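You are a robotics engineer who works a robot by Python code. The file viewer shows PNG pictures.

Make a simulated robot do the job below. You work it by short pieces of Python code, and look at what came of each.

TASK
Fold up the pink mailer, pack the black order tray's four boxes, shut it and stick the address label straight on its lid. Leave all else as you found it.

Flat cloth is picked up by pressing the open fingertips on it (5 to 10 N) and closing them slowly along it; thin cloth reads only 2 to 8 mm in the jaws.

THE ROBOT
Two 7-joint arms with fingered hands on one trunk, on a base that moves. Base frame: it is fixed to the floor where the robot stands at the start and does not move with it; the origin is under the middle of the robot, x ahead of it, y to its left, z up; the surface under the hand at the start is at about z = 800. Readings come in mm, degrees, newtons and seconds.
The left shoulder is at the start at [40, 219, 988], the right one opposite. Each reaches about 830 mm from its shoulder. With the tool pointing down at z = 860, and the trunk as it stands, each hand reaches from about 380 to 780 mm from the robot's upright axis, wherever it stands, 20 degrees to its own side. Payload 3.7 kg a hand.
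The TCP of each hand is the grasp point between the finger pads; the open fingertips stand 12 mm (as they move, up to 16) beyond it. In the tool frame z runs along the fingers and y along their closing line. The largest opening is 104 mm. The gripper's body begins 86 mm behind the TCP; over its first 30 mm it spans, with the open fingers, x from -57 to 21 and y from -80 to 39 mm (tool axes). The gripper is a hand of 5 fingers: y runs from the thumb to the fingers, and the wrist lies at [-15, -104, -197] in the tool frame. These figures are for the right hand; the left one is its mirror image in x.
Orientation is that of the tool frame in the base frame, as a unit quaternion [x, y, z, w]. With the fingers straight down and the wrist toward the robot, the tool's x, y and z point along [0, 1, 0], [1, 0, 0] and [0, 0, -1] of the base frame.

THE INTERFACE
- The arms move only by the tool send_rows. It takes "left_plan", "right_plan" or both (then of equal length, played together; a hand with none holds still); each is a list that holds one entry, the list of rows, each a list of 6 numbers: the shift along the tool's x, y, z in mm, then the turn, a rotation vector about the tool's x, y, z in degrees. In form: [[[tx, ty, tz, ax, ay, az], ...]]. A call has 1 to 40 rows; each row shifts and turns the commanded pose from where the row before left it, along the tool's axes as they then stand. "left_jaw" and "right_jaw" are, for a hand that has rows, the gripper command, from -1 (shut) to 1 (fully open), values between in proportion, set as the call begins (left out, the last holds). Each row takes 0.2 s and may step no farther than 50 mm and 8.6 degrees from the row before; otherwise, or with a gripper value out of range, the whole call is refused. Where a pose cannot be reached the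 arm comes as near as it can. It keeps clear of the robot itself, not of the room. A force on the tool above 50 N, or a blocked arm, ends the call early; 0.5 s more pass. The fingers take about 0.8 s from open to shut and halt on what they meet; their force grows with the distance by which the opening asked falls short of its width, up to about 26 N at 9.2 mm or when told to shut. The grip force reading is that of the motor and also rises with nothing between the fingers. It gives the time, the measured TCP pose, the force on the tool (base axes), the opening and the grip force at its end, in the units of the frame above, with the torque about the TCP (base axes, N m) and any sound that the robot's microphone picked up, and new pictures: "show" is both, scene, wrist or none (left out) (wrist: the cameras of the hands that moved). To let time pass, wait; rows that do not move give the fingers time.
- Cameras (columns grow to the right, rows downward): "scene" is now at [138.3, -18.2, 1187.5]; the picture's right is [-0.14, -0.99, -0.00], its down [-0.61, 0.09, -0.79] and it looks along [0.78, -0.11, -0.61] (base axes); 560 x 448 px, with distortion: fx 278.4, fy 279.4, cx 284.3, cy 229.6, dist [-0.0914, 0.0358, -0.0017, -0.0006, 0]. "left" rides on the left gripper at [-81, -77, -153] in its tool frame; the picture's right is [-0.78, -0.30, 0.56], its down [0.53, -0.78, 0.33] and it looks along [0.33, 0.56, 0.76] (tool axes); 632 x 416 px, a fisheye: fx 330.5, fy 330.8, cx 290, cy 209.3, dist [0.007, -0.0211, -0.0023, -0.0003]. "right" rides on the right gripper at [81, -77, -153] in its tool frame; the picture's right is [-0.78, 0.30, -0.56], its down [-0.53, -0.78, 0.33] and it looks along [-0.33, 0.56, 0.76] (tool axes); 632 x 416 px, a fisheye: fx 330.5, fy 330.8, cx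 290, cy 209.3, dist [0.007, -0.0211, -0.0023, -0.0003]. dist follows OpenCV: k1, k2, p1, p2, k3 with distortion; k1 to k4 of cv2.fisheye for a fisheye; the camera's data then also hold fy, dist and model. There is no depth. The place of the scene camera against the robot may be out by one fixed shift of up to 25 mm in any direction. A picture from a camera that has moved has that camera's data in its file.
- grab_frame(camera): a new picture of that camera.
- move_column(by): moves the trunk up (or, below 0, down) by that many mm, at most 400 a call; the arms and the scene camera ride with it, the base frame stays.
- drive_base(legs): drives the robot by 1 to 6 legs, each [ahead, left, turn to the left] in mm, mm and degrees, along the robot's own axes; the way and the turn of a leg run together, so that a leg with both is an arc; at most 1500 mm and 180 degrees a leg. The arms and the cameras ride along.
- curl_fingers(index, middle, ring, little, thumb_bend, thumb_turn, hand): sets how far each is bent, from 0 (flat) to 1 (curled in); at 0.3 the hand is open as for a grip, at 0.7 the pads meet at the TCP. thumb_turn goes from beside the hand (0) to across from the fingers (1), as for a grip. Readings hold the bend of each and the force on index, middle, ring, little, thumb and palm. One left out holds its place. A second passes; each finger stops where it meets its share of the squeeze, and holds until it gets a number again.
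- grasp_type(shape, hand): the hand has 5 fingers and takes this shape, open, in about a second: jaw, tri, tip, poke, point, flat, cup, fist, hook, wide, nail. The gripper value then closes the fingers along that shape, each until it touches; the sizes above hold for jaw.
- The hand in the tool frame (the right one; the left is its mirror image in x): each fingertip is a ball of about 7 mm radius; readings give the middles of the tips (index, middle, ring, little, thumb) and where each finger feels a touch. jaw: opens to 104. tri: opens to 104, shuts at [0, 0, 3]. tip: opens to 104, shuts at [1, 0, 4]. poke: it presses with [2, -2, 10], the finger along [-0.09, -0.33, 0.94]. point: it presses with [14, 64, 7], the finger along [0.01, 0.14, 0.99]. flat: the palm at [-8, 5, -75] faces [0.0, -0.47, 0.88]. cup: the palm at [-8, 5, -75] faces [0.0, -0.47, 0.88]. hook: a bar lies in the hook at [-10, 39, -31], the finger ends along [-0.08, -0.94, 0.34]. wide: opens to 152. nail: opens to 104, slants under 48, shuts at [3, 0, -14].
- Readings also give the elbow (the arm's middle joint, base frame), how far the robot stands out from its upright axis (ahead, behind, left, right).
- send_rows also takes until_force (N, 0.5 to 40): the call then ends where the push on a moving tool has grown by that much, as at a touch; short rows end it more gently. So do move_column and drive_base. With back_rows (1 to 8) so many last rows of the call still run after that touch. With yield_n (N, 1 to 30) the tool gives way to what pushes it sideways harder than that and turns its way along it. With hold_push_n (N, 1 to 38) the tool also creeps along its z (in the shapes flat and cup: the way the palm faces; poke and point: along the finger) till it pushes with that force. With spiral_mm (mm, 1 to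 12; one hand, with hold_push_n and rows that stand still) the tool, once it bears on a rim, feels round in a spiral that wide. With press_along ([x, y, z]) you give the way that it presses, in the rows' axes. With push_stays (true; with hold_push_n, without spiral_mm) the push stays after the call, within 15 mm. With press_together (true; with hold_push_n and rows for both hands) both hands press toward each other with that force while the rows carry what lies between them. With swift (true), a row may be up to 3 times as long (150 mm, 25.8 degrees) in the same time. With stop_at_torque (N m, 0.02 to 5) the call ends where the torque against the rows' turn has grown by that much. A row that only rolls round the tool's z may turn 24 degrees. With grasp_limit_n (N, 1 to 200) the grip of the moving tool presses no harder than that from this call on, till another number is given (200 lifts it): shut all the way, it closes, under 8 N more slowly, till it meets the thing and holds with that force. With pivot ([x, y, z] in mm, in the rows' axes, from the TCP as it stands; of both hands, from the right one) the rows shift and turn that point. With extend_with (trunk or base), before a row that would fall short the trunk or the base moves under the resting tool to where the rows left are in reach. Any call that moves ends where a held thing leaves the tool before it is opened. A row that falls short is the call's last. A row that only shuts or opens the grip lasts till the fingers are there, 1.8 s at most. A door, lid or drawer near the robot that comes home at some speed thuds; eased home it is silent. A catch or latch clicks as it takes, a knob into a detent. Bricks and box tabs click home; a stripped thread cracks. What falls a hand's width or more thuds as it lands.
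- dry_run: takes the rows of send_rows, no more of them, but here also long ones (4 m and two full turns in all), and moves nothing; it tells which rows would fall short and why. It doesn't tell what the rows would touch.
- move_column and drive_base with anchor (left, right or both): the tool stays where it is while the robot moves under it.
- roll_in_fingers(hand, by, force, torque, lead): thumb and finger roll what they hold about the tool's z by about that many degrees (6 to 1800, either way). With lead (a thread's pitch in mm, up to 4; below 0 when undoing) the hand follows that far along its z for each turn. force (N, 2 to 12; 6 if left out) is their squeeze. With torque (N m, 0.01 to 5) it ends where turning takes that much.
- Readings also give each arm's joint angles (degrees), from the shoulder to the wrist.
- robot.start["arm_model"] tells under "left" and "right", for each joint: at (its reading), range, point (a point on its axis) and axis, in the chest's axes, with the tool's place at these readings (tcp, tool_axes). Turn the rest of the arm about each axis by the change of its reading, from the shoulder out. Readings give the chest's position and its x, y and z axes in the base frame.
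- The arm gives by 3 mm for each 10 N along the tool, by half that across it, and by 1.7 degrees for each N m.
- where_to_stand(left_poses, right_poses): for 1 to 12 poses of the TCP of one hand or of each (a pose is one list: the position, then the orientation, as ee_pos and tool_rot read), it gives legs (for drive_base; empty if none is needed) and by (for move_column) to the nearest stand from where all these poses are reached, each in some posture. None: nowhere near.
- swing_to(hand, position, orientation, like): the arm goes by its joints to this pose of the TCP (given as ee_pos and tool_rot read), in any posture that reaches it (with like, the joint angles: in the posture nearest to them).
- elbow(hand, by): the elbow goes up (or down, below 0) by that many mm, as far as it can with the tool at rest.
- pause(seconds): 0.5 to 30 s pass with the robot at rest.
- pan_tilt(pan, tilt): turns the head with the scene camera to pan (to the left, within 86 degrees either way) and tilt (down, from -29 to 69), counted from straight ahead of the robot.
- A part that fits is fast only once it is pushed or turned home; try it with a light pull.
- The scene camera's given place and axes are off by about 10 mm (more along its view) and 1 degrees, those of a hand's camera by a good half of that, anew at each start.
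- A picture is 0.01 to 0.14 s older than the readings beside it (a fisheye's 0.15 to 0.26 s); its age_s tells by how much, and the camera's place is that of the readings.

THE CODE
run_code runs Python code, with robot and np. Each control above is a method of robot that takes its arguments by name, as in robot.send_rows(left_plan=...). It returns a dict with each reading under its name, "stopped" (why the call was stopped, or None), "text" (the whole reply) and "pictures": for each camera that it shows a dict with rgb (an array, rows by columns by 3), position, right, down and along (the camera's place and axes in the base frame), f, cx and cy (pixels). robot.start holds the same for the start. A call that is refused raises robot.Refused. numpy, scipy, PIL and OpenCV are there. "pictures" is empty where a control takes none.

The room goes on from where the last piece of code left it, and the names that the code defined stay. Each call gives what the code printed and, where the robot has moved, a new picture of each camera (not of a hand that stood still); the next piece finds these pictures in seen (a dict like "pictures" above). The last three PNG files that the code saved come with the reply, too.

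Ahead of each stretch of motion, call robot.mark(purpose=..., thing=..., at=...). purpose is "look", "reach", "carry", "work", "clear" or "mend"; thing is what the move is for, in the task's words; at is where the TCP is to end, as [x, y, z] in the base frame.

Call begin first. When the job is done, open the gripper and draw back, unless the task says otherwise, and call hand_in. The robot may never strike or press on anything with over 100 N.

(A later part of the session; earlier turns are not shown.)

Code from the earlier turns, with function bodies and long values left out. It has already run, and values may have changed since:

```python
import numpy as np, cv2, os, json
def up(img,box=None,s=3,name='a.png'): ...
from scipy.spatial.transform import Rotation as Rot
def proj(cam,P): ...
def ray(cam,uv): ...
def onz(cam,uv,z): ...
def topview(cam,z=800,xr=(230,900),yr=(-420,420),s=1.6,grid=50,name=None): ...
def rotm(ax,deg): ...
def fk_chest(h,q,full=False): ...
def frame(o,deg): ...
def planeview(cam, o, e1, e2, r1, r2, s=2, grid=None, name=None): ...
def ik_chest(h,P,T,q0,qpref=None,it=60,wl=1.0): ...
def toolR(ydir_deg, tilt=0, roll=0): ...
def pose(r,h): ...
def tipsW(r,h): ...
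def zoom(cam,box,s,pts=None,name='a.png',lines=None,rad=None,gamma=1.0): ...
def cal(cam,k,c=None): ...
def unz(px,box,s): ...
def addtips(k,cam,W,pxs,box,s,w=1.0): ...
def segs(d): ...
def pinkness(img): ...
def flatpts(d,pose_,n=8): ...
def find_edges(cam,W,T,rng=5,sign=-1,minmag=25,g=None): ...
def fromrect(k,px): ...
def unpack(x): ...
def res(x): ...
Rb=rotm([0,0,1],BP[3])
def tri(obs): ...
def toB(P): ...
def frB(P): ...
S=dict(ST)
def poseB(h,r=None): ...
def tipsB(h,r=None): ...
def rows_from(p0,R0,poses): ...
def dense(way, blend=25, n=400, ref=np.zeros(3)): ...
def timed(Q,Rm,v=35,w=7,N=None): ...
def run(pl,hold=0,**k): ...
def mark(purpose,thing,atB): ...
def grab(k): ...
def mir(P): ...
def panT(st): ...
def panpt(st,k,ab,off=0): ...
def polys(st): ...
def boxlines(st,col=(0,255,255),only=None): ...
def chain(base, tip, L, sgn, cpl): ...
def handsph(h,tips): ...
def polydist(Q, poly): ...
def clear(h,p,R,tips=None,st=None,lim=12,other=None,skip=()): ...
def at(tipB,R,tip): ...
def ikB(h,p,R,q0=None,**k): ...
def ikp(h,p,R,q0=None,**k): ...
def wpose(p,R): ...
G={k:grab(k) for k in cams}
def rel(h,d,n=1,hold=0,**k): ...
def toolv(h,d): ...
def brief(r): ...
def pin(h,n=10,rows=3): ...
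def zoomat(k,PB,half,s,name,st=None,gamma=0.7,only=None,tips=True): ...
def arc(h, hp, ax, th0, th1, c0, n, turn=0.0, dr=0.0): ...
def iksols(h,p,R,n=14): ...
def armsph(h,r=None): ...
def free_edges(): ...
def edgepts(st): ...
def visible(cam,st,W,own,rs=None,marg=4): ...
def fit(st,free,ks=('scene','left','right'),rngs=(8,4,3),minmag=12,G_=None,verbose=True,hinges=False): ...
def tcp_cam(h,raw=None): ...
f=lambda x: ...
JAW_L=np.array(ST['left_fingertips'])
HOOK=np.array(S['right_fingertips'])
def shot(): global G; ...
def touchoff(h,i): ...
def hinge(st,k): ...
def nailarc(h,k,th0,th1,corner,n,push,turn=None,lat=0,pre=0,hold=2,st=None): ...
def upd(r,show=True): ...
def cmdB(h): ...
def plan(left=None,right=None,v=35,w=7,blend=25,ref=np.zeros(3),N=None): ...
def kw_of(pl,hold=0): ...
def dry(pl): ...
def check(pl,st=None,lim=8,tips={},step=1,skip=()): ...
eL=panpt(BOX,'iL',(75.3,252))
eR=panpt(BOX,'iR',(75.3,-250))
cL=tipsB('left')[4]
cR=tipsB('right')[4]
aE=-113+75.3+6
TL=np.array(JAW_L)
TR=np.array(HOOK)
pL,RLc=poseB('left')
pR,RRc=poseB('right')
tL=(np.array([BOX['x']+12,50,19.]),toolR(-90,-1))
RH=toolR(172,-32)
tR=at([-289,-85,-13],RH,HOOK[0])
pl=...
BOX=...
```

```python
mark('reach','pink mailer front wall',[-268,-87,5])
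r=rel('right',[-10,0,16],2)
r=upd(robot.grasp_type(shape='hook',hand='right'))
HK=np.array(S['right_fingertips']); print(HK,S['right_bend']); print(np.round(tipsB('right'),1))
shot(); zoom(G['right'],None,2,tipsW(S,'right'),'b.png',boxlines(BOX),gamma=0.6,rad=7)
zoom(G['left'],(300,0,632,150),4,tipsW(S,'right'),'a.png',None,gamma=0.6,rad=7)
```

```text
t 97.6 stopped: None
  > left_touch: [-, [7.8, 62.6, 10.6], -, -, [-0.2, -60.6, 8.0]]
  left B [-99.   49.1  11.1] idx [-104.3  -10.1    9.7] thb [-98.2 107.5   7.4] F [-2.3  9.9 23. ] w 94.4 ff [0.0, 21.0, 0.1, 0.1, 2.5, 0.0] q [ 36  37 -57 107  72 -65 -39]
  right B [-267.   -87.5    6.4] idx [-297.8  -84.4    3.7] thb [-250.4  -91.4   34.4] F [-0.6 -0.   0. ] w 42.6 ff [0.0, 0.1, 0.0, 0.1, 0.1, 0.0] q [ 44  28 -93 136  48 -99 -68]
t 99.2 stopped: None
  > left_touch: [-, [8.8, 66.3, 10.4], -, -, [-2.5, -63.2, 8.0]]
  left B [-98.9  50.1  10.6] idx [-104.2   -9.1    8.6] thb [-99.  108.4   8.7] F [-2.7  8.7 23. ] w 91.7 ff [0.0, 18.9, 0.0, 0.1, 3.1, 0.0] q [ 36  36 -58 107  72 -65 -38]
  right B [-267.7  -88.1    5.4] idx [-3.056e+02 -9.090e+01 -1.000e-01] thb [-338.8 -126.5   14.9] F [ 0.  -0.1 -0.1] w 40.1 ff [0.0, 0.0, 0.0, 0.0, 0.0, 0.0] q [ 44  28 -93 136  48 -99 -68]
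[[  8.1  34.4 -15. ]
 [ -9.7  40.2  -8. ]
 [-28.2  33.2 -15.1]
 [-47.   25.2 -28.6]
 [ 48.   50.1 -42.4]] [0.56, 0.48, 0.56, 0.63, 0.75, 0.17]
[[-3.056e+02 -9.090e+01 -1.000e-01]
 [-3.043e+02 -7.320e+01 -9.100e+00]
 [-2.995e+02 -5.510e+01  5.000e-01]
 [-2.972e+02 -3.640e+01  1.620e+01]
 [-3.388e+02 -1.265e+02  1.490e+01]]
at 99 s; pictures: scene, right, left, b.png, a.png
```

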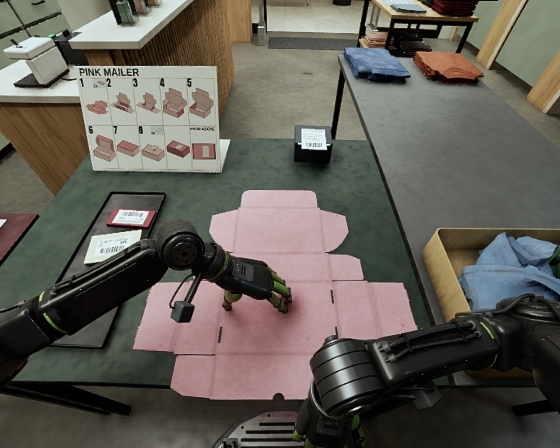

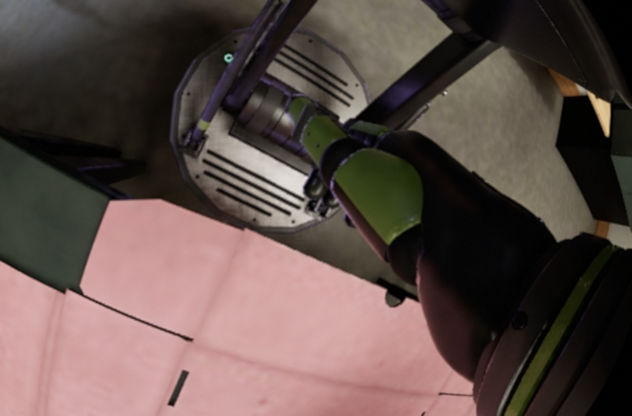

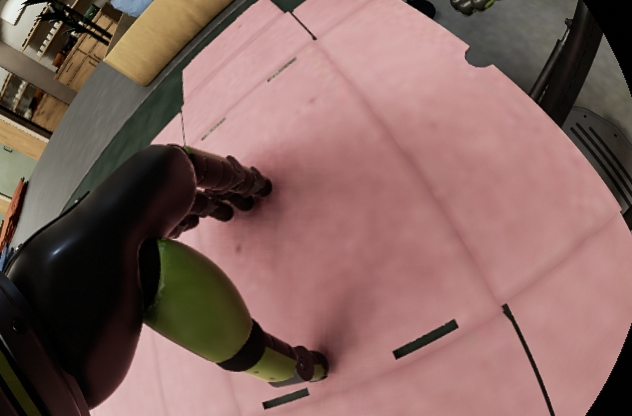

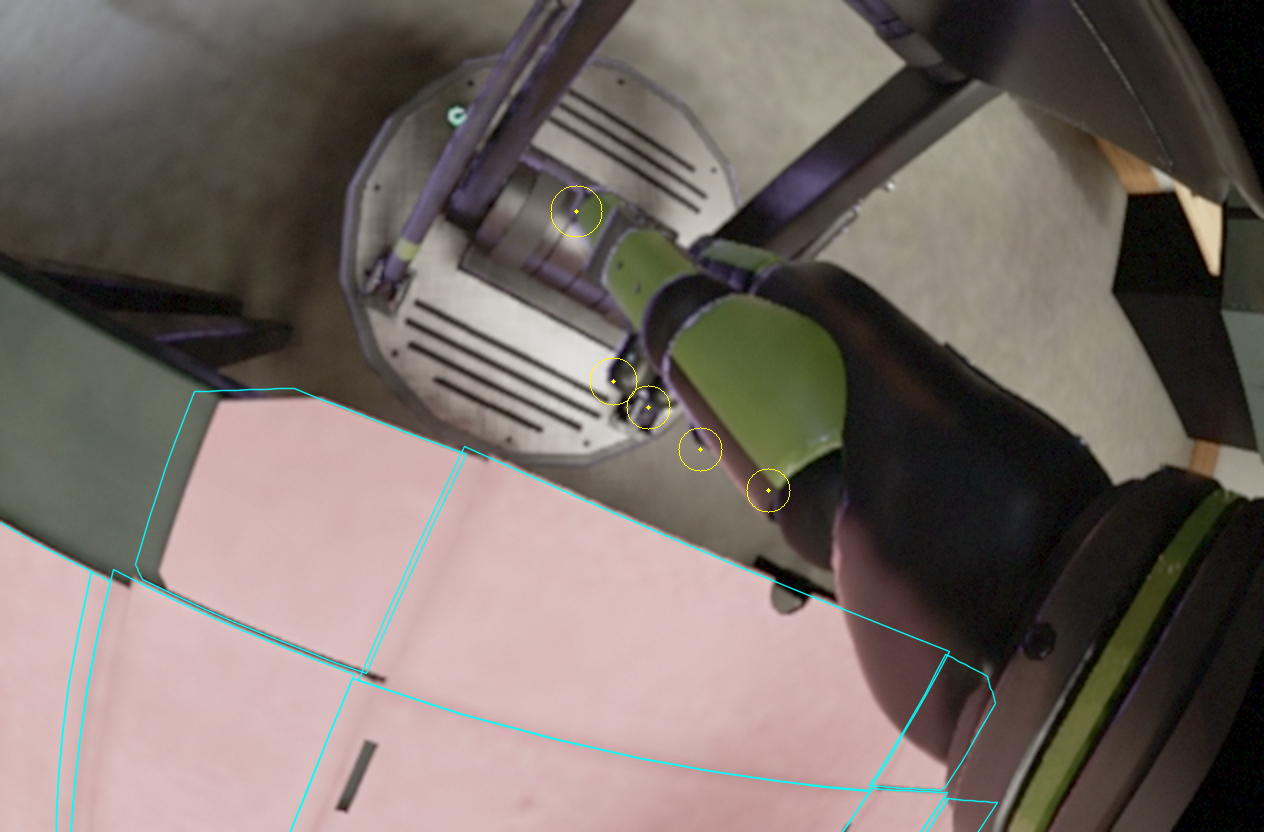

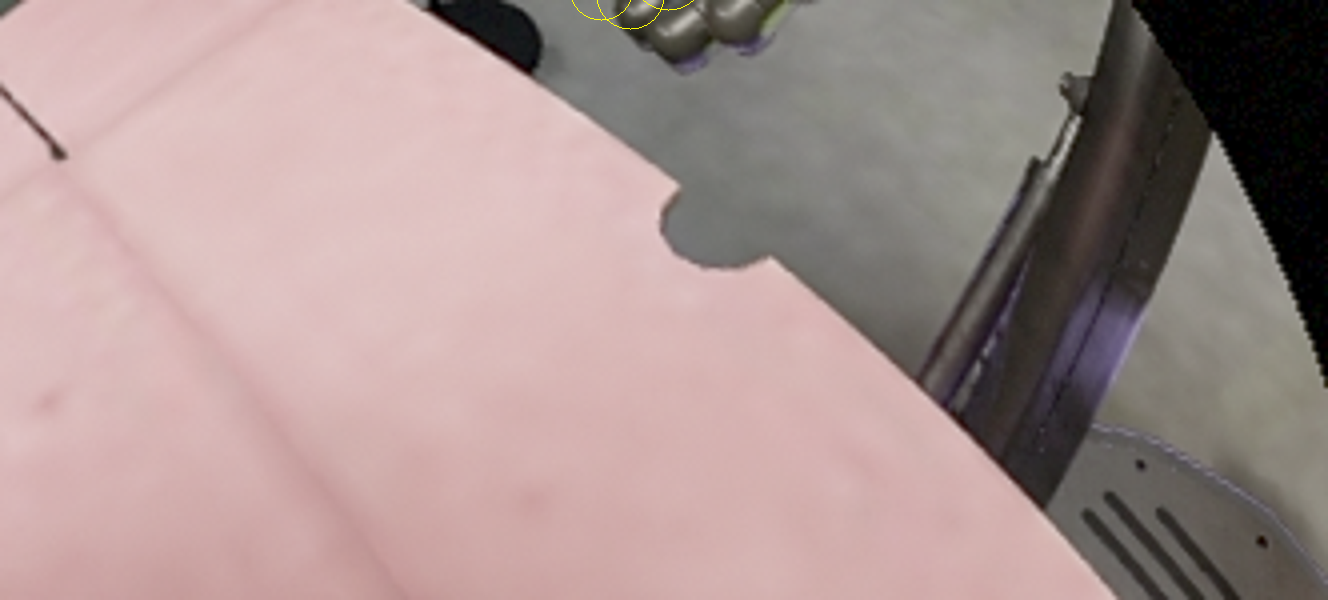

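```python
r=rel('left',[0,3,0],1,hold=2,hold_push_n=22,press_along=toolv('left',[0,0,-1]),push_stays=True)
def relz(R,T): return np.round((T-T[0])@R.T,1)
for ro in(-15,15): print(ro,relz(toolR(178,-30)@rotm([0,1,0],ro),HK)[:4].tolist())
RH=min((toolR(178,-30)@rotm([0,1,0],ro) for ro in(-15,15)),key=lambda R:abs(relz(R,HK)[3,2]))
off=relz(RH,HK)[:4]; print(off)
hpF,axF=hinge(BOX,'F'); hpF=hpF+[0,0,0.8]
def fpose(th,rho=69,b=-98,gap=9.7,R=RH):
    # deepest fingertip touches the wall's outer face
    Rw=rotm([0,1,0],th); u=Rw@[-1,0,0]; n=Rw@[0,0,1]; o=(HK[:4]-HK[0])@R.T
    j=np.argmax(o@n); c=hpF+[0,b,0]+u*(rho-o[j]@u)+n*(-gap-o[j]@n)
    return at(c,R,HK[0])
way=[(fpose(0)[0]+[-26,0,-4],RH),(fpose(0)[0]+[0,0,-3],RH)]+[fpose(t) for t in range(5,46,5)]
for p,R in way[1:]: print(np.round((p+HK[:4]@R.T)[:,[0,2]]).astype(int).tolist())
pl=plan(right=way[:2],v=20,blend=6); pl['right']+=way[2:]
if dry(pl):
    mark('work','pink mailer front wall',way[-1][0]); r=run(pl,hold=3)
    print(S['right_fingertips'])
    shot(); b_=fit(dict(BOX,F=44),['x','y','yaw','F'])
    zoom(G['left'],None,2,None,'a.png',boxlines(b_),gamma=0.7)
```

```text
t 102.3 stopped: None
  > left_mean force: [-0.24, -1.62, 20.67]
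  > left_touch: [-, [9.5, 65.5, 9.7], -, -, [-3.0, -61.6, 8.3]]
  > right_mean force: [-0.32, 0.19, 0.15]
  left B [-98.   48.4  11.2] idx [-103.1  -10.8    9.1] thb [-97.3 105.    8.5] F [-0.4 -1.7 19.9] w 93.1 ff [0.0, 15.5, 0.0, 0.0, 4.7, 0.1] q [ 36  37 -58 108  72 -65 -38]
  right B [-266.5  -89.2    6.7] idx [-304.3  -91.2    3. ] thb [-336.2 -128.9   16.1] F [ 0.2  0.2 -0.1] w 39.8 ff [0.1, 0.0, 0.0, 0.0, 0.0, 0.0] q [ 44  28 -93 136  48 -99 -68]
-15 [[0.0, 0.0, 0.0], [-3.3, 19.1, -4.8], [-2.5, 35.1, 8.8], [-4.0, 49.9, 28.3]]
15 [[0.0, 0.0, 0.0], [1.2, 15.3, -12.7], [6.9, 34.9, -7.5], [10.5, 56.4, 3.6]]
[[  0.    0.    0. ]
 [  1.2  15.3 -12.7]
 [  6.9  34.9  -7.5]
 [ 10.5  56.4   3.6]]
[[-272, -16], [-271, -29], [-265, -24], [-261, -13]]
[[-273, -7], [-271, -20], [-266, -15], [-262, -4]]
[[-273, -1], [-271, -14], [-266, -9], [-262, 2]]
[[-272, 5], [-271, -8], [-265, -3], [-262, 8]]
[[-271, 11], [-270, -2], [-264, 3], [-261, 14]]
[[-270, 17], [-268, 4], [-263, 9], [-259, 20]]
[[-268, 22], [-266, 10], [-261, 15], [-257, 26]]
[[-265, 28], [-264, 15], [-258, 21], [-255, 32]]
[[-262, 33], [-261, 21], [-255, 26], [-252, 37]]
[[-259, 38], [-257, 26], [-252, 31], [-248, 42]]
dry: every row is in reach []
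t 106.2 stopped: None
  > left_mean force: [-0.7, -4.35, 22.52]
  > left_touch: [-, [8.0, 62.3, 10.3], -, -, [-2.6, -62.4, 6.9]]
  > right_mean force: [-1.22, 0.19, -5.15]
  > right_touch: [-, -, -, [-46.4, 16.8, -31.9], -]
  left B [-99.5  46.5  11.4] idx [-104.7  -12.7   10. ] thb [-99.4 104.6   8.9] F [ 0.2 -5.9 22.2] w 93.1 ff [0.1, 17.5, 0.0, 0.1, 4.6, 0.0] q [ 36  37 -58 107  72 -64 -38]
  right B [-220.6  -97.2   38.6] idx [-258.5  -98.9   37.2] thb [-290.4 -131.8   59.9] F [-1.3  2.  -4.8] w 39.8 ff [0.0, 0.0, 0.0, 4.4, 0.1, 0.1] q [  64   20  -98  126   72 -100  -62]
[[7.3, 33.5, -16.5], [-10.4, 37.1, -10.6], [-28.1, 30.9, -15.4], [-47.7, 21.2, -31.3], [49.1, 48.8, -41.6]]
fit {'x': '-113.3±0.2', 'y': '0.0±0.4', 'yaw': '0.0±0.1', 'F': '43.4±0.5'} {'scene': 81, 'left': 40, 'right': 24} med 0.36
at 106 s; pictures: scene, right, left, a.png
```

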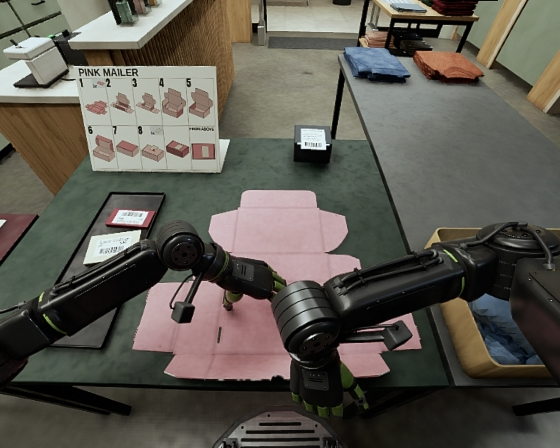

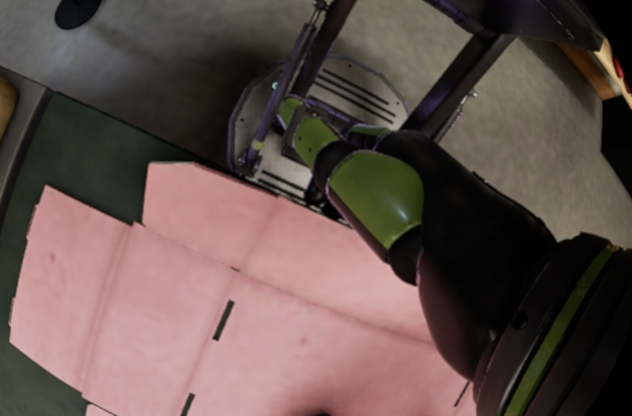

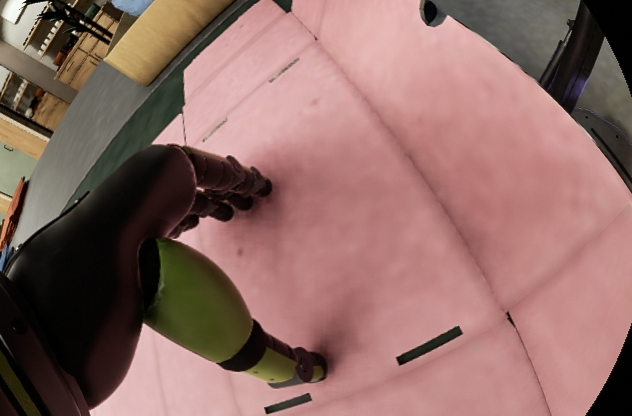

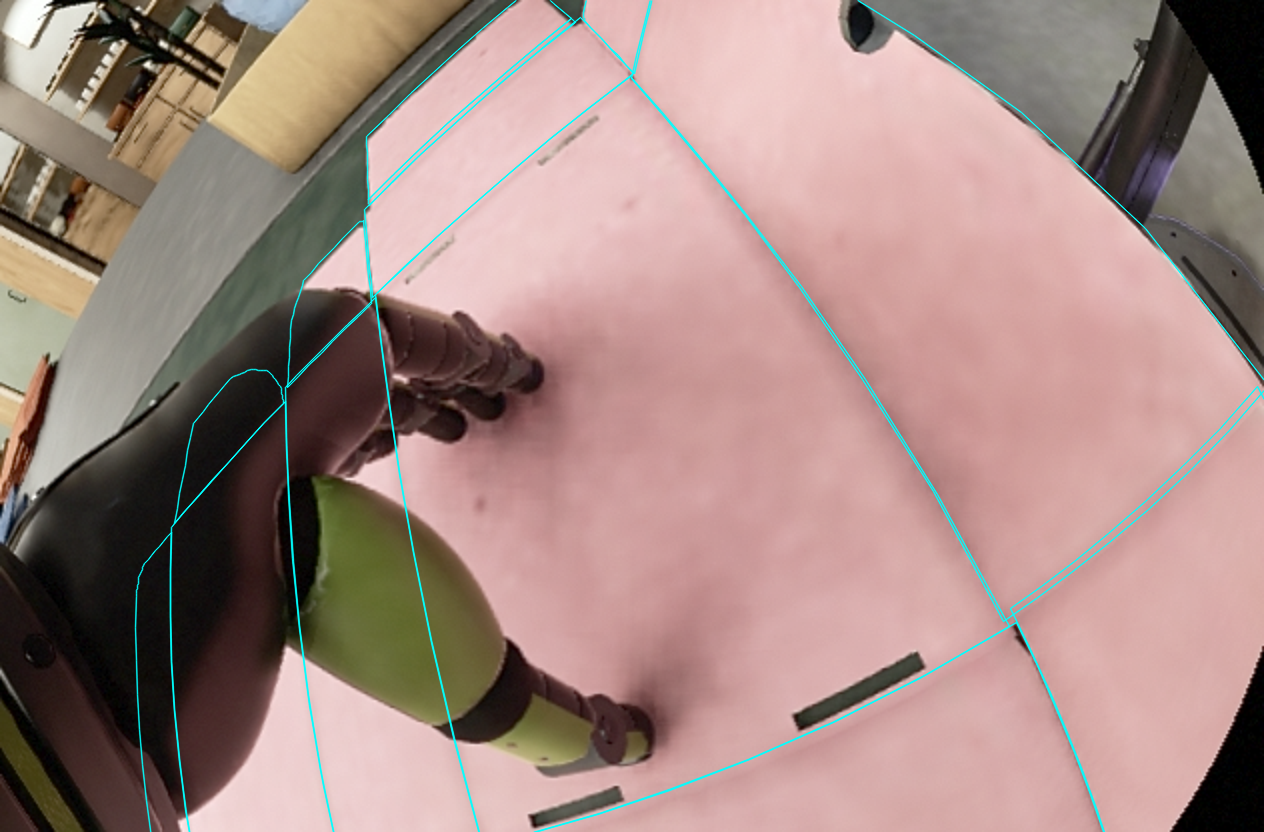

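```python
HK=np.array(S['right_fingertips']); BOX.update(x=-113.2,y=0,yaw=0,F=43.4)
way=[fpose(t,rho=68 if t<70 else 66) for t in np.linspace(51,103,9)]
check({'right':way},lambda i:dict(BOX,F=np.linspace(51,103,9)[i]),skip=('t0','t1','t2'))
pl={'right':way,'cmd':True}
if dry(pl):
    mark('work','pink mailer front wall',way[-1][0]); r=run(pl,hold=3)
    shot(); b_=fit(dict(BOX,F=101),['x','y','yaw','F']); print(np.round(tipsB('right'),1))
    pl={'right':[fpose(t,rho=66) for t in (94,84,74,66)],'cmd':True}; r=run(pl,hold=2)
    shot()
    for f0 in (72,80,88): b_=fit(dict(b_,F=f0),['x','y','yaw','F'])
    zoom(G['left'],None,2,None,'a.png',boxlines(b_),gamma=0.7)
    zoom(G['right'],None,2,None,'b.png',boxlines(b_),gamma=0.7)
```

```text
near: {'r:F': (('l2', 1.4), 0)}
dry: every row is in reach []
t 111.1 stopped: None
  > left_mean force: [0.34, -4.91, 21.67]
  > left_touch: [-, [7.4, 60.7, 12.4], -, -, [-4.4, -62.5, 8.2]]
  > right_mean force: [-3.72, 0.42, -0.53]
  > right_touch: [-, -, -, [-49.4, 17.0, -24.0], -]
  left B [-99.4  46.2  10.6] idx [-104.6  -13.1    9.2] thb [-98.7 103.3   8. ] F [ 1.3 -3.9 22.2] w 91.5 ff [0.1, 17.9, 0.0, 0.1, 4.1, 0.0] q [ 36  37 -58 107  72 -64 -38]
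  right B [-162.1  -96.5   62.1] idx [-200.1  -98.    61. ] thb [-232.  -130.7   83.9] F [-3.  -0.8  0.5] w 39.8 ff [0.0, 0.1, 0.2, 3.2, 0.0, 0.1] q [ 72  21 -96 118  79 -98 -71]
fit {'x': '-113.3±0.2', 'y': '-0.3±0.4', 'yaw': '0.2±0.1', 'F': '100.6±0.2'} {'scene': 78, 'left': 31, 'right': 32} med 0.27
[[-200.1  -98.    61. ]
 [-197.6  -82.6   50.2]
 [-191.6  -64.4   53.2]
 [-187.2  -42.5   66.2]
 [-232.  -130.7   83.9]]
t 113.8 stopped: None
  > left_mean force: [-0.29, -4.22, 21.7]
  > left_touch: [-, [8.0, 62.4, 10.6], -, -, [-4.2, -63.5, 8.5]]
  > right_mean force: [-0.65, -0.01, -0.15]
  > right_touch: [-, -, -, [-46.7, 16.4, -30.7], -]
  left B [-99.4  46.6  10.5] idx [-104.6  -12.7    8.8] thb [-98.9 103.7   8.1] F [ 0.3 -3.9 21.5] w 91.3 ff [0.0, 17.6, 0.1, 0.0, 4.1, 0.0] q [ 36  37 -58 107  72 -65 -38]
  right B [-203.8  -95.6   51.7] idx [-241.8  -97.2   50.2] thb [-273.8 -130.2   72.5] F [-0.7  0.  -1.2] w 39.8 ff [0.0, 0.0, 0.1, 0.6, 0.1, 0.0] q [ 69  21 -99 125  76 -97 -63]
fit {'x': '-112.9±0.3', 'y': '-0.2±0.4', 'yaw': '0.1±0.1', 'F': '61.5±0.4'} {'scene': 77, 'left': 24, 'right': 26} med 0.28
fit {'x': '-113.0±0.3', 'y': '-0.3±0.5', 'yaw': '0.1±0.1', 'F': '74.8±0.6'} {'scene': 64, 'left': 19, 'right': 19} med 0.24
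fit {'x': '-113.0±0.3', 'y': '-0.4±0.5', 'yaw': '0.1±0.1', 'F': '85.7±0.7'} {'scene': 58, 'left': 19, 'right': 24} med 0.26
at 114 s; pictures: scene, right, a.png, b.png
```

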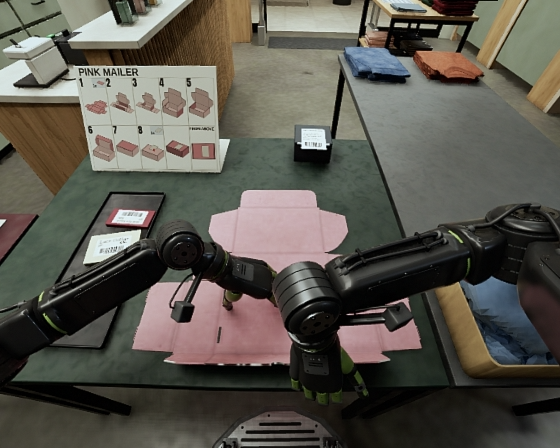

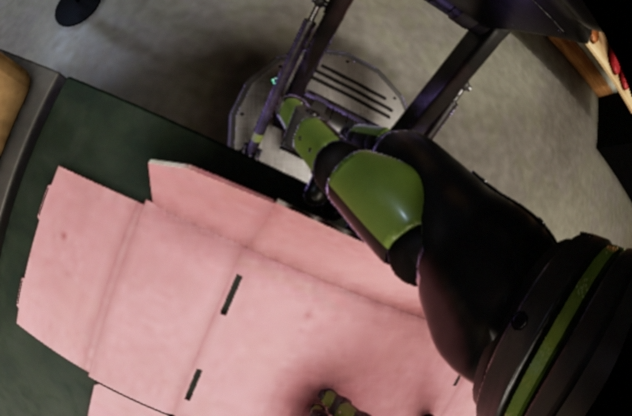

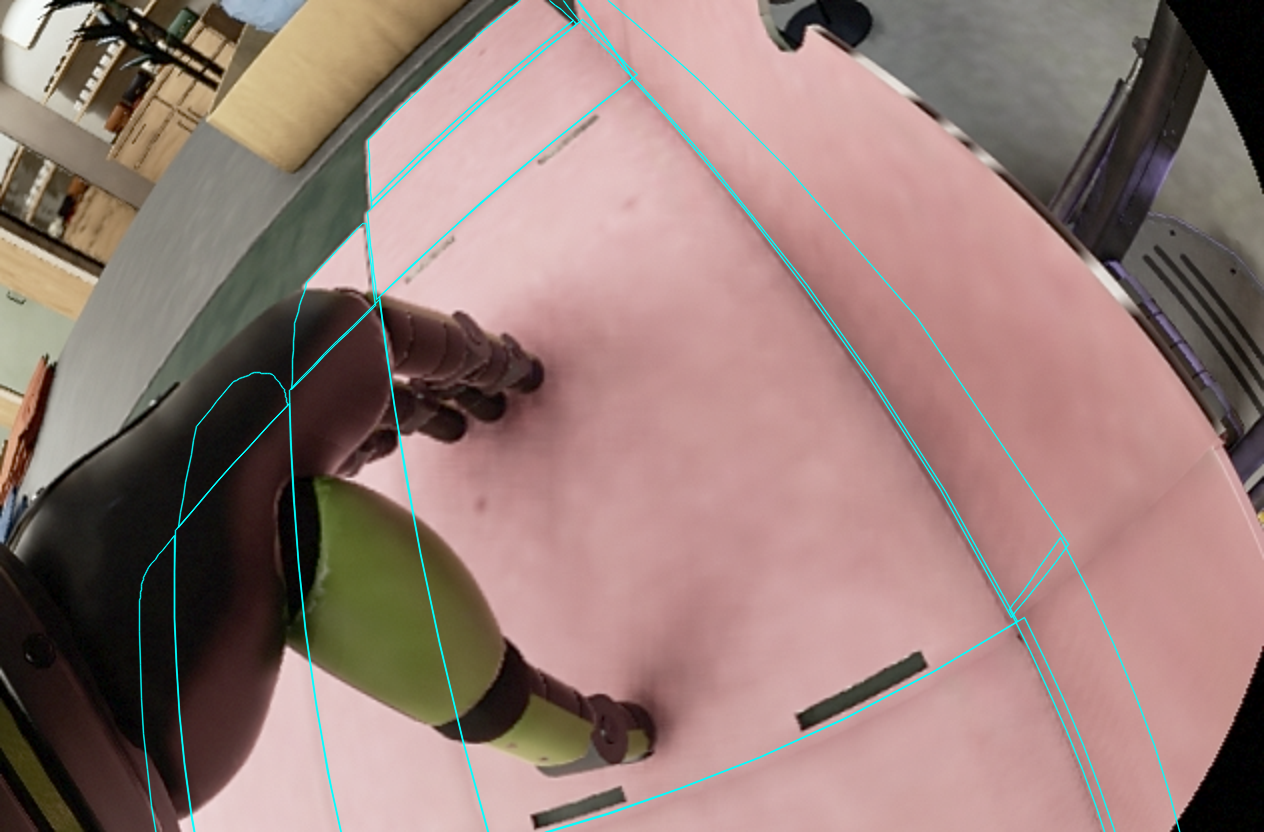

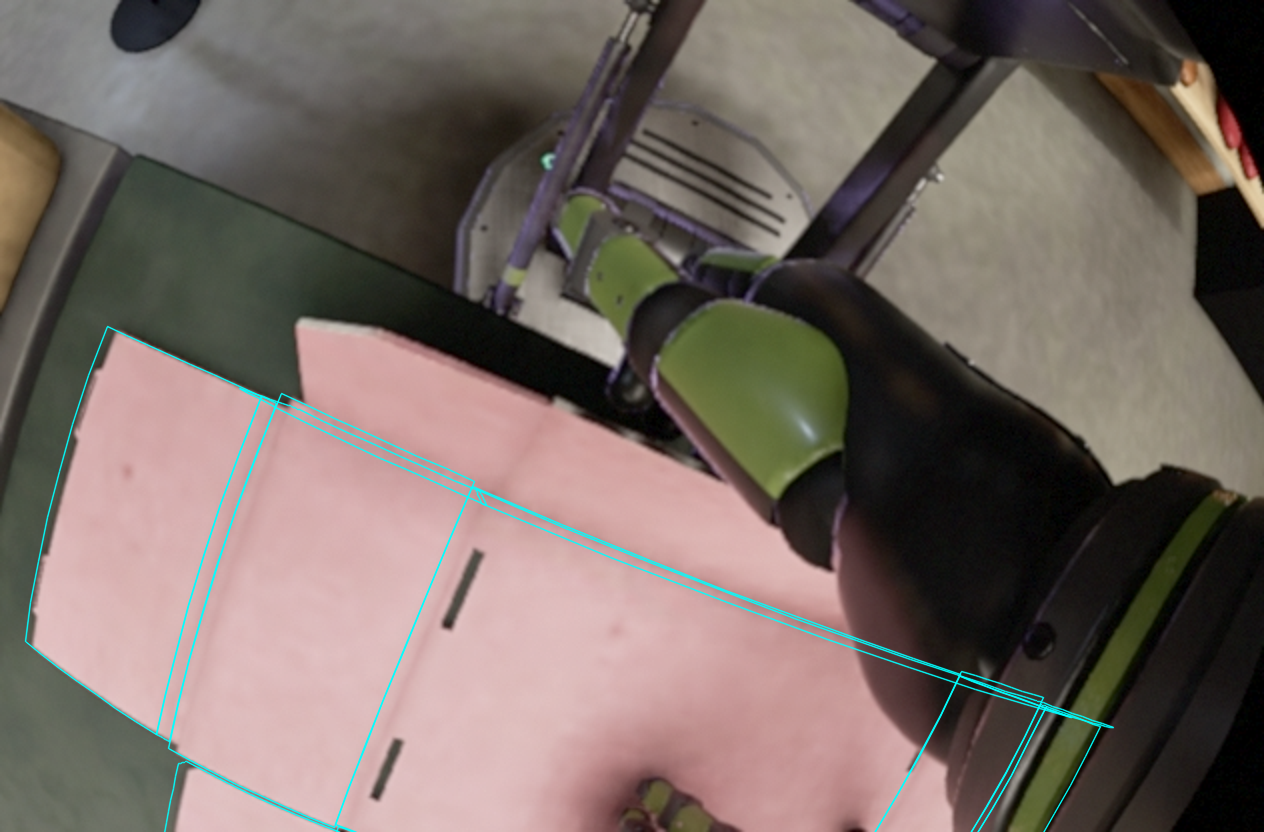

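```python
ths=np.linspace(78,140,7)
way=[fpose(t,rho=np.interp(t,[78,110,140],[66,64,60])) for t in ths]
check({'right':way},lambda i:dict(BOX,F=ths[i]),skip=('t0','t1','t2'))
for F in(138,150,160): print(F,clear('left',*poseB('left'),st=dict(BOX,F=F)))
pl={'right':way,'cmd':True}
if dry(pl):
    mark('work','pink mailer front wall',way[-1][0]); r=run(pl,hold=4)
    shot(); b_=fit(dict(BOX,F=137),['x','y','yaw','F']); print(np.round(tipsB('right'),1))
    zoom(G['left'],None,2,None,'b.png',boxlines(b_),gamma=0.7)
    pl={'right':[fpose(t,rho=64) for t in (130,115,100,85,75)],'cmd':True}; r=run(pl,hold=2)
    shot()
    for f0 in (76,84,92): b_=fit(dict(b_,F=f0),['x','y','yaw','F'])
    zoom(G['left'],None,2,None,'a.png',boxlines(dict(b_,F=80)),gamma=0.7)
```

```text
near: {'r:F': (('l2', 1.5), 0), 'r:other': (('l2', 'i1', 48.8), 6)}
138 {'base': ('t2', 1.1), 'table': ('t2', 2.7)}
150 {'base': ('t2', 1.1), 'F': ('i1', 8.2), 'table': ('t2', 2.7)}
160 {'base': ('t2', 1.1), 'F': ('i1', 3.8), 'table': ('t2', 2.7)}
dry: every row is in reach []
t 118.1 stopped: None
  > left_mean force: [0.77, -4.04, 21.75]
  > left_touch: [-, [8.2, 62.0, 10.7], -, -, [-4.6, -62.3, 8.1]]
  > right_mean force: [-5.67, 0.76, 2.43]
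  > right_touch: [-, -, [-32.1, 27.0, -8.7], -, -]
  left B [-98.3  46.5  10.7] idx [-103.6  -12.7    9.1] thb [-97.6 103.7   8.2] F [ 1.6 -4.4 21.4] w 91.6 ff [0.0, 16.4, 0.0, 0.1, 4.4, 0.1] q [ 36  37 -58 107  72 -65 -38]
  right B [-124.4  -96.5   56.9] idx [-162.4  -98.    56. ] thb [-194.1 -130.8   79.1] F [-5.3 -0.2  1.7] w 40.1 ff [0.1, 0.0, 5.4, 0.1, 0.0, 0.1] q [ 72  22 -95 111  80 -97 -79]
fit {'x': '-113.0±0.2', 'y': '-0.2±0.5', 'yaw': '0.2±0.1', 'F': '137.5±0.7'} {'scene': 77, 'left': 33, 'right': 34} med 0.42
[[-162.4  -98.    56. ]
 [-159.9  -82.8   45.2]
 [-154.   -64.3   48.4]
 [-148.6  -43.6   61.1]
 [-194.1 -130.8   79.1]]
t 120.7 stopped: None
  > left_mean force: [-0.32, -2.43, 22.06]
  > left_touch: [-, [7.4, 62.4, 11.4], -, -, [-4.7, -62.9, 8.3]]
  > right_mean force: [-0.2, 0.11, 0.21]
  left B [-98.1  47.   10.7] idx [-103.3  -12.3    9.1] thb [-98.5 103.7   8. ] F [ 0.4 -3.7 22.3] w 91.5 ff [0.0, 17.7, 0.1, 0.1, 4.6, 0.0] q [ 36  37 -58 108  72 -65 -38]
  right B [-191.9  -96.2   52.3] idx [-229.9  -97.8   51. ] thb [-261.8 -130.6   73.7] F [0.1 0.  0.7] w 40.1 ff [0.0, 0.0, 0.1, 0.1, 0.1, 0.0] q [ 69  21 -98 123  76 -98 -66]
fit {'x': '-113.5±0.3', 'y': '0.0±0.5', 'yaw': '0.1±0.1', 'F': '73.7±0.4'} {'scene': 91, 'left': 26, 'right': 24} med 0.38
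fit {'x': '-113.5±0.3', 'y': '-0.1±0.5', 'yaw': '0.2±0.1', 'F': '74.0±0.4'} {'scene': 91, 'left': 26, 'right': 24} med 0.42
fit {'x': '-113.7±0.4', 'y': '-0.3±0.6', 'yaw': '0.2±0.1', 'F': '88.4±0.6'} {'scene': 70, 'left': 18, 'right': 25} med 0.33
at 121 s; pictures: scene, right, b.png, a.png
```

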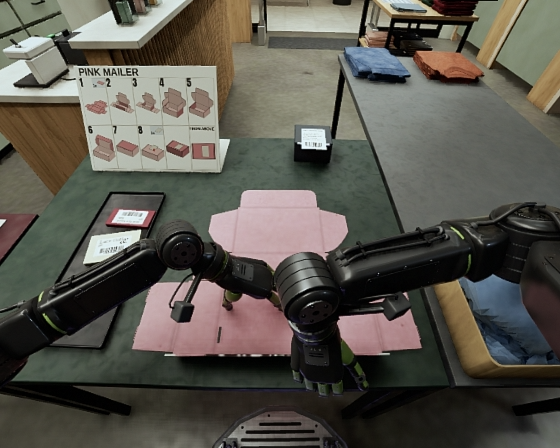

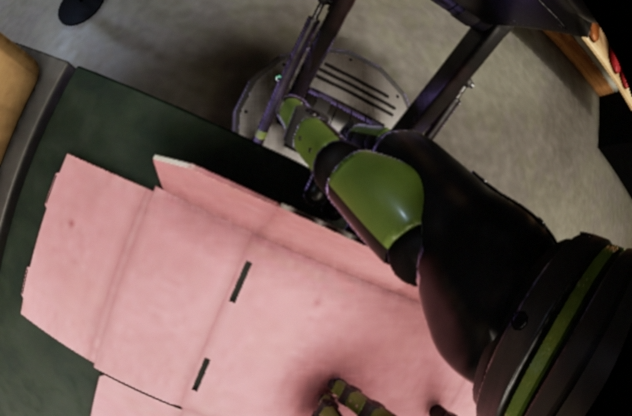

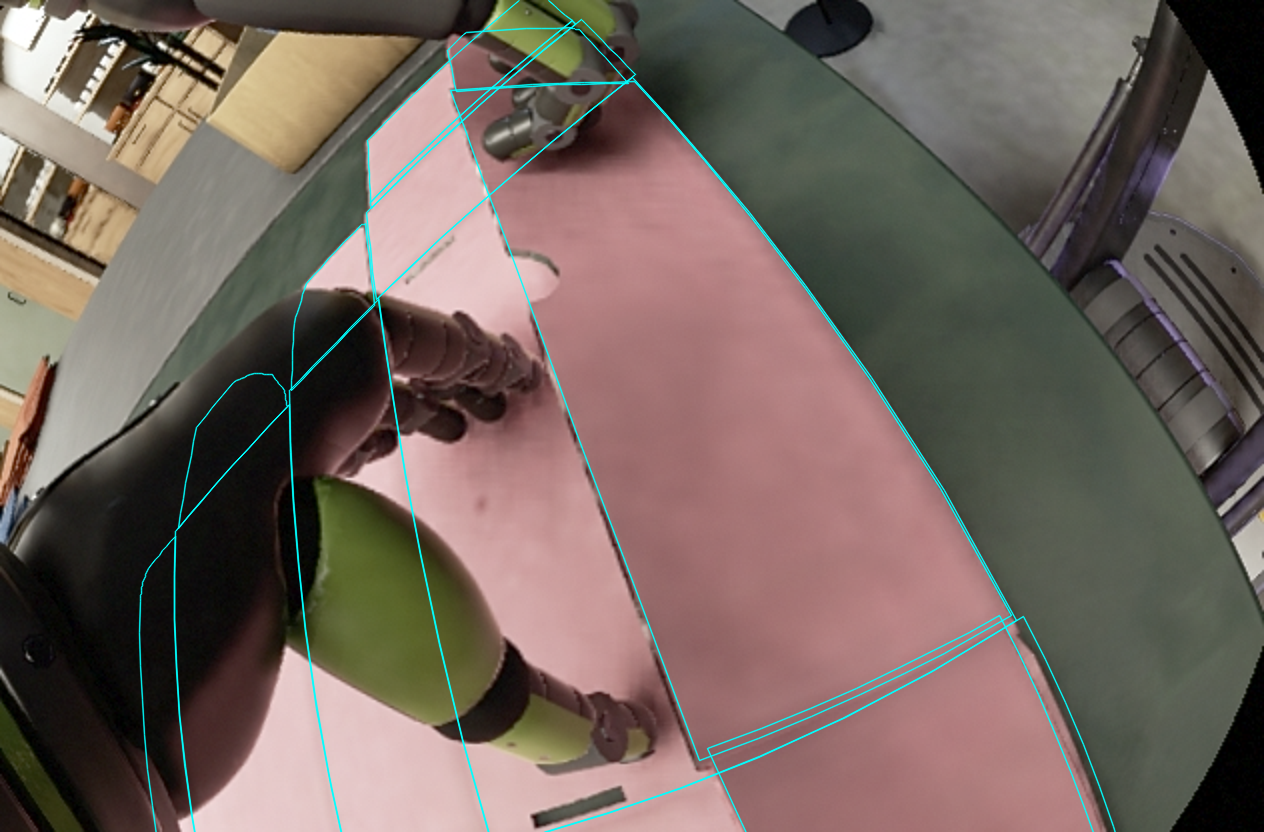

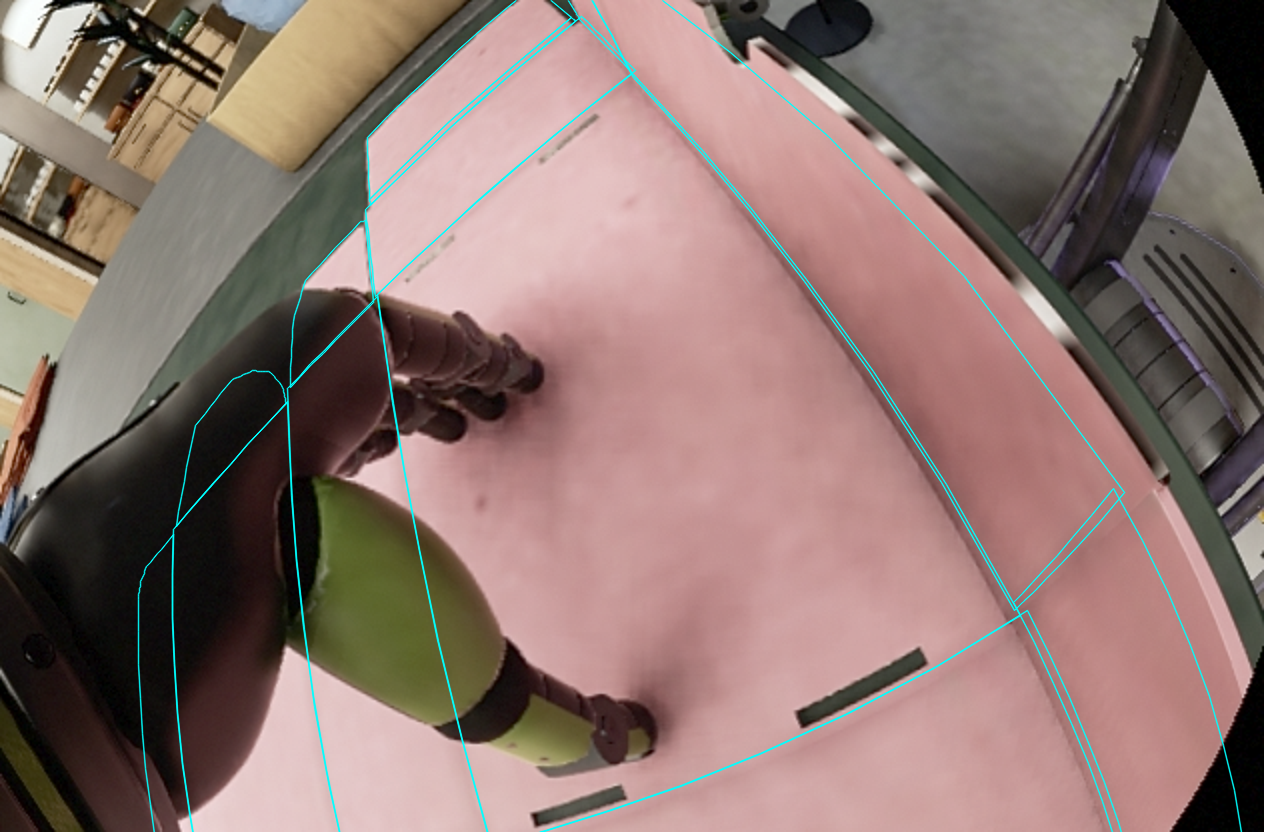

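```python
ths=np.linspace(90,163,8)
way=[fpose(t,rho=np.interp(t,[78,110,140,163],[66,64,60,56]),b=-100) for t in ths]
check({'right':way},lambda i:dict(BOX,F=ths[i]),skip=('t0','t1','t2'))
pl={'right':way,'cmd':True}
if dry(pl):
    mark('work','pink mailer front wall',way[-1][0]); r=run(pl,hold=3)
    shot(); b_=fit(dict(BOX,F=160),['x','y','yaw','F']); print(np.round(tipsB('right'),1))
    zoom(G['left'],None,2,None,'b.png',boxlines(b_),gamma=0.7)
    pl={'right':[fpose(t,rho=np.interp(t,[78,110,140,163],[66,64,60,56]),b=-100) for t in (152,135,118,100,86,78)],'cmd':True}; r=run(pl,hold=1)
    shot()
    for f0 in (84,88): b_=fit(dict(b_,F=f0),['x','y','yaw','F'])
    zoom(G['left'],None,2,None,'a.png',boxlines(b_),gamma=0.7)
```

```text
near: {'r:F': (('l2', 0.7), 0), 'r:other': (('l2', 'i1', 36.5), 7)}
dry: every row is in reach []
t 125.5 stopped: None
  > left_mean force: [3.0, -2.76, 20.68]
  > left_touch: [-, [10.5, 60.4, 11.4], -, -, [-3.6, -62.2, 8.1]]
  > right_mean force: [-17.32, -0.07, 21.21]
  > right_touch: [-, [-14.3, 31.0, -5.3], [-31.7, 24.8, -10.0], -, -]
  left B [-98.1  48.1  10.4] idx [-103.   -11.2    8.7] thb [-98.  104.1   7.4] F [ 4.5 -2.  21.1] w 90.7 ff [0.1, 17.3, 0.1, 0.0, 3.8, 0.1] q [ 36  37 -58 107  72 -64 -38]
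  right B [-116.4  -98.5   48.4] idx [-154.4 -100.8   48.1] thb [-185.  -134.6   71.1] F [-17.   -4.1  25.5] w 39.5 ff [0.0, 14.4, 16.3, 0.1, 0.1, 0.0] q [ 72  22 -95 108  79 -96 -84]
fit {'x': '-111.8±0.2', 'y': '0.5±0.6', 'yaw': '0.7±0.1', 'F': '147.4±0.9'} {'scene': 76, 'left': 32, 'right': 32} med 0.55
[[-154.4 -100.8   48.1]
 [-150.6  -85.8   39.1]
 [-146.4  -66.8   41.4]
 [-143.3  -45.5   54.4]
 [-185.  -134.6   71.1]]
t 128.2 stopped: None
  > left_touch: [-, [10.5, 60.8, 10.8], -, -, [-4.5, -60.9, 7.3]]
  left B [-97.1  49.2   9.6] idx [-102.   -10.1    7.7] thb [-98.  105.3   7.9] F [ 0.5 -1.3 22.2] w 89.4 ff [0.1, 15.9, 0.1, 0.1, 6.2, 0.1] q [ 36  37 -58 108  71 -65 -38]
  right B [-184.7  -99.    54. ] idx [-222.7 -100.1   52.6] thb [-255.  -132.7   75.2] F [ 0.3  0.3 -0.5] w 40.0 ff [0.0, 0.1, 0.1, 0.1, 0.0, 0.0] q [ 70  22 -98 122  77 -97 -67]
fit {'x': '-112.3±0.3', 'y': '0.6±0.5', 'yaw': '0.6±0.1', 'F': '76.3±0.6'} {'scene': 87, 'left': 27, 'right': 27} med 0.39
fit {'x': '-112.2±0.3', 'y': '0.5±0.6', 'yaw': '0.6±0.1', 'F': '87.4±0.4'} {'scene': 67, 'left': 27, 'right': 31} med 0.36
at 128 s; pictures: scene, right, b.png, a.png
```

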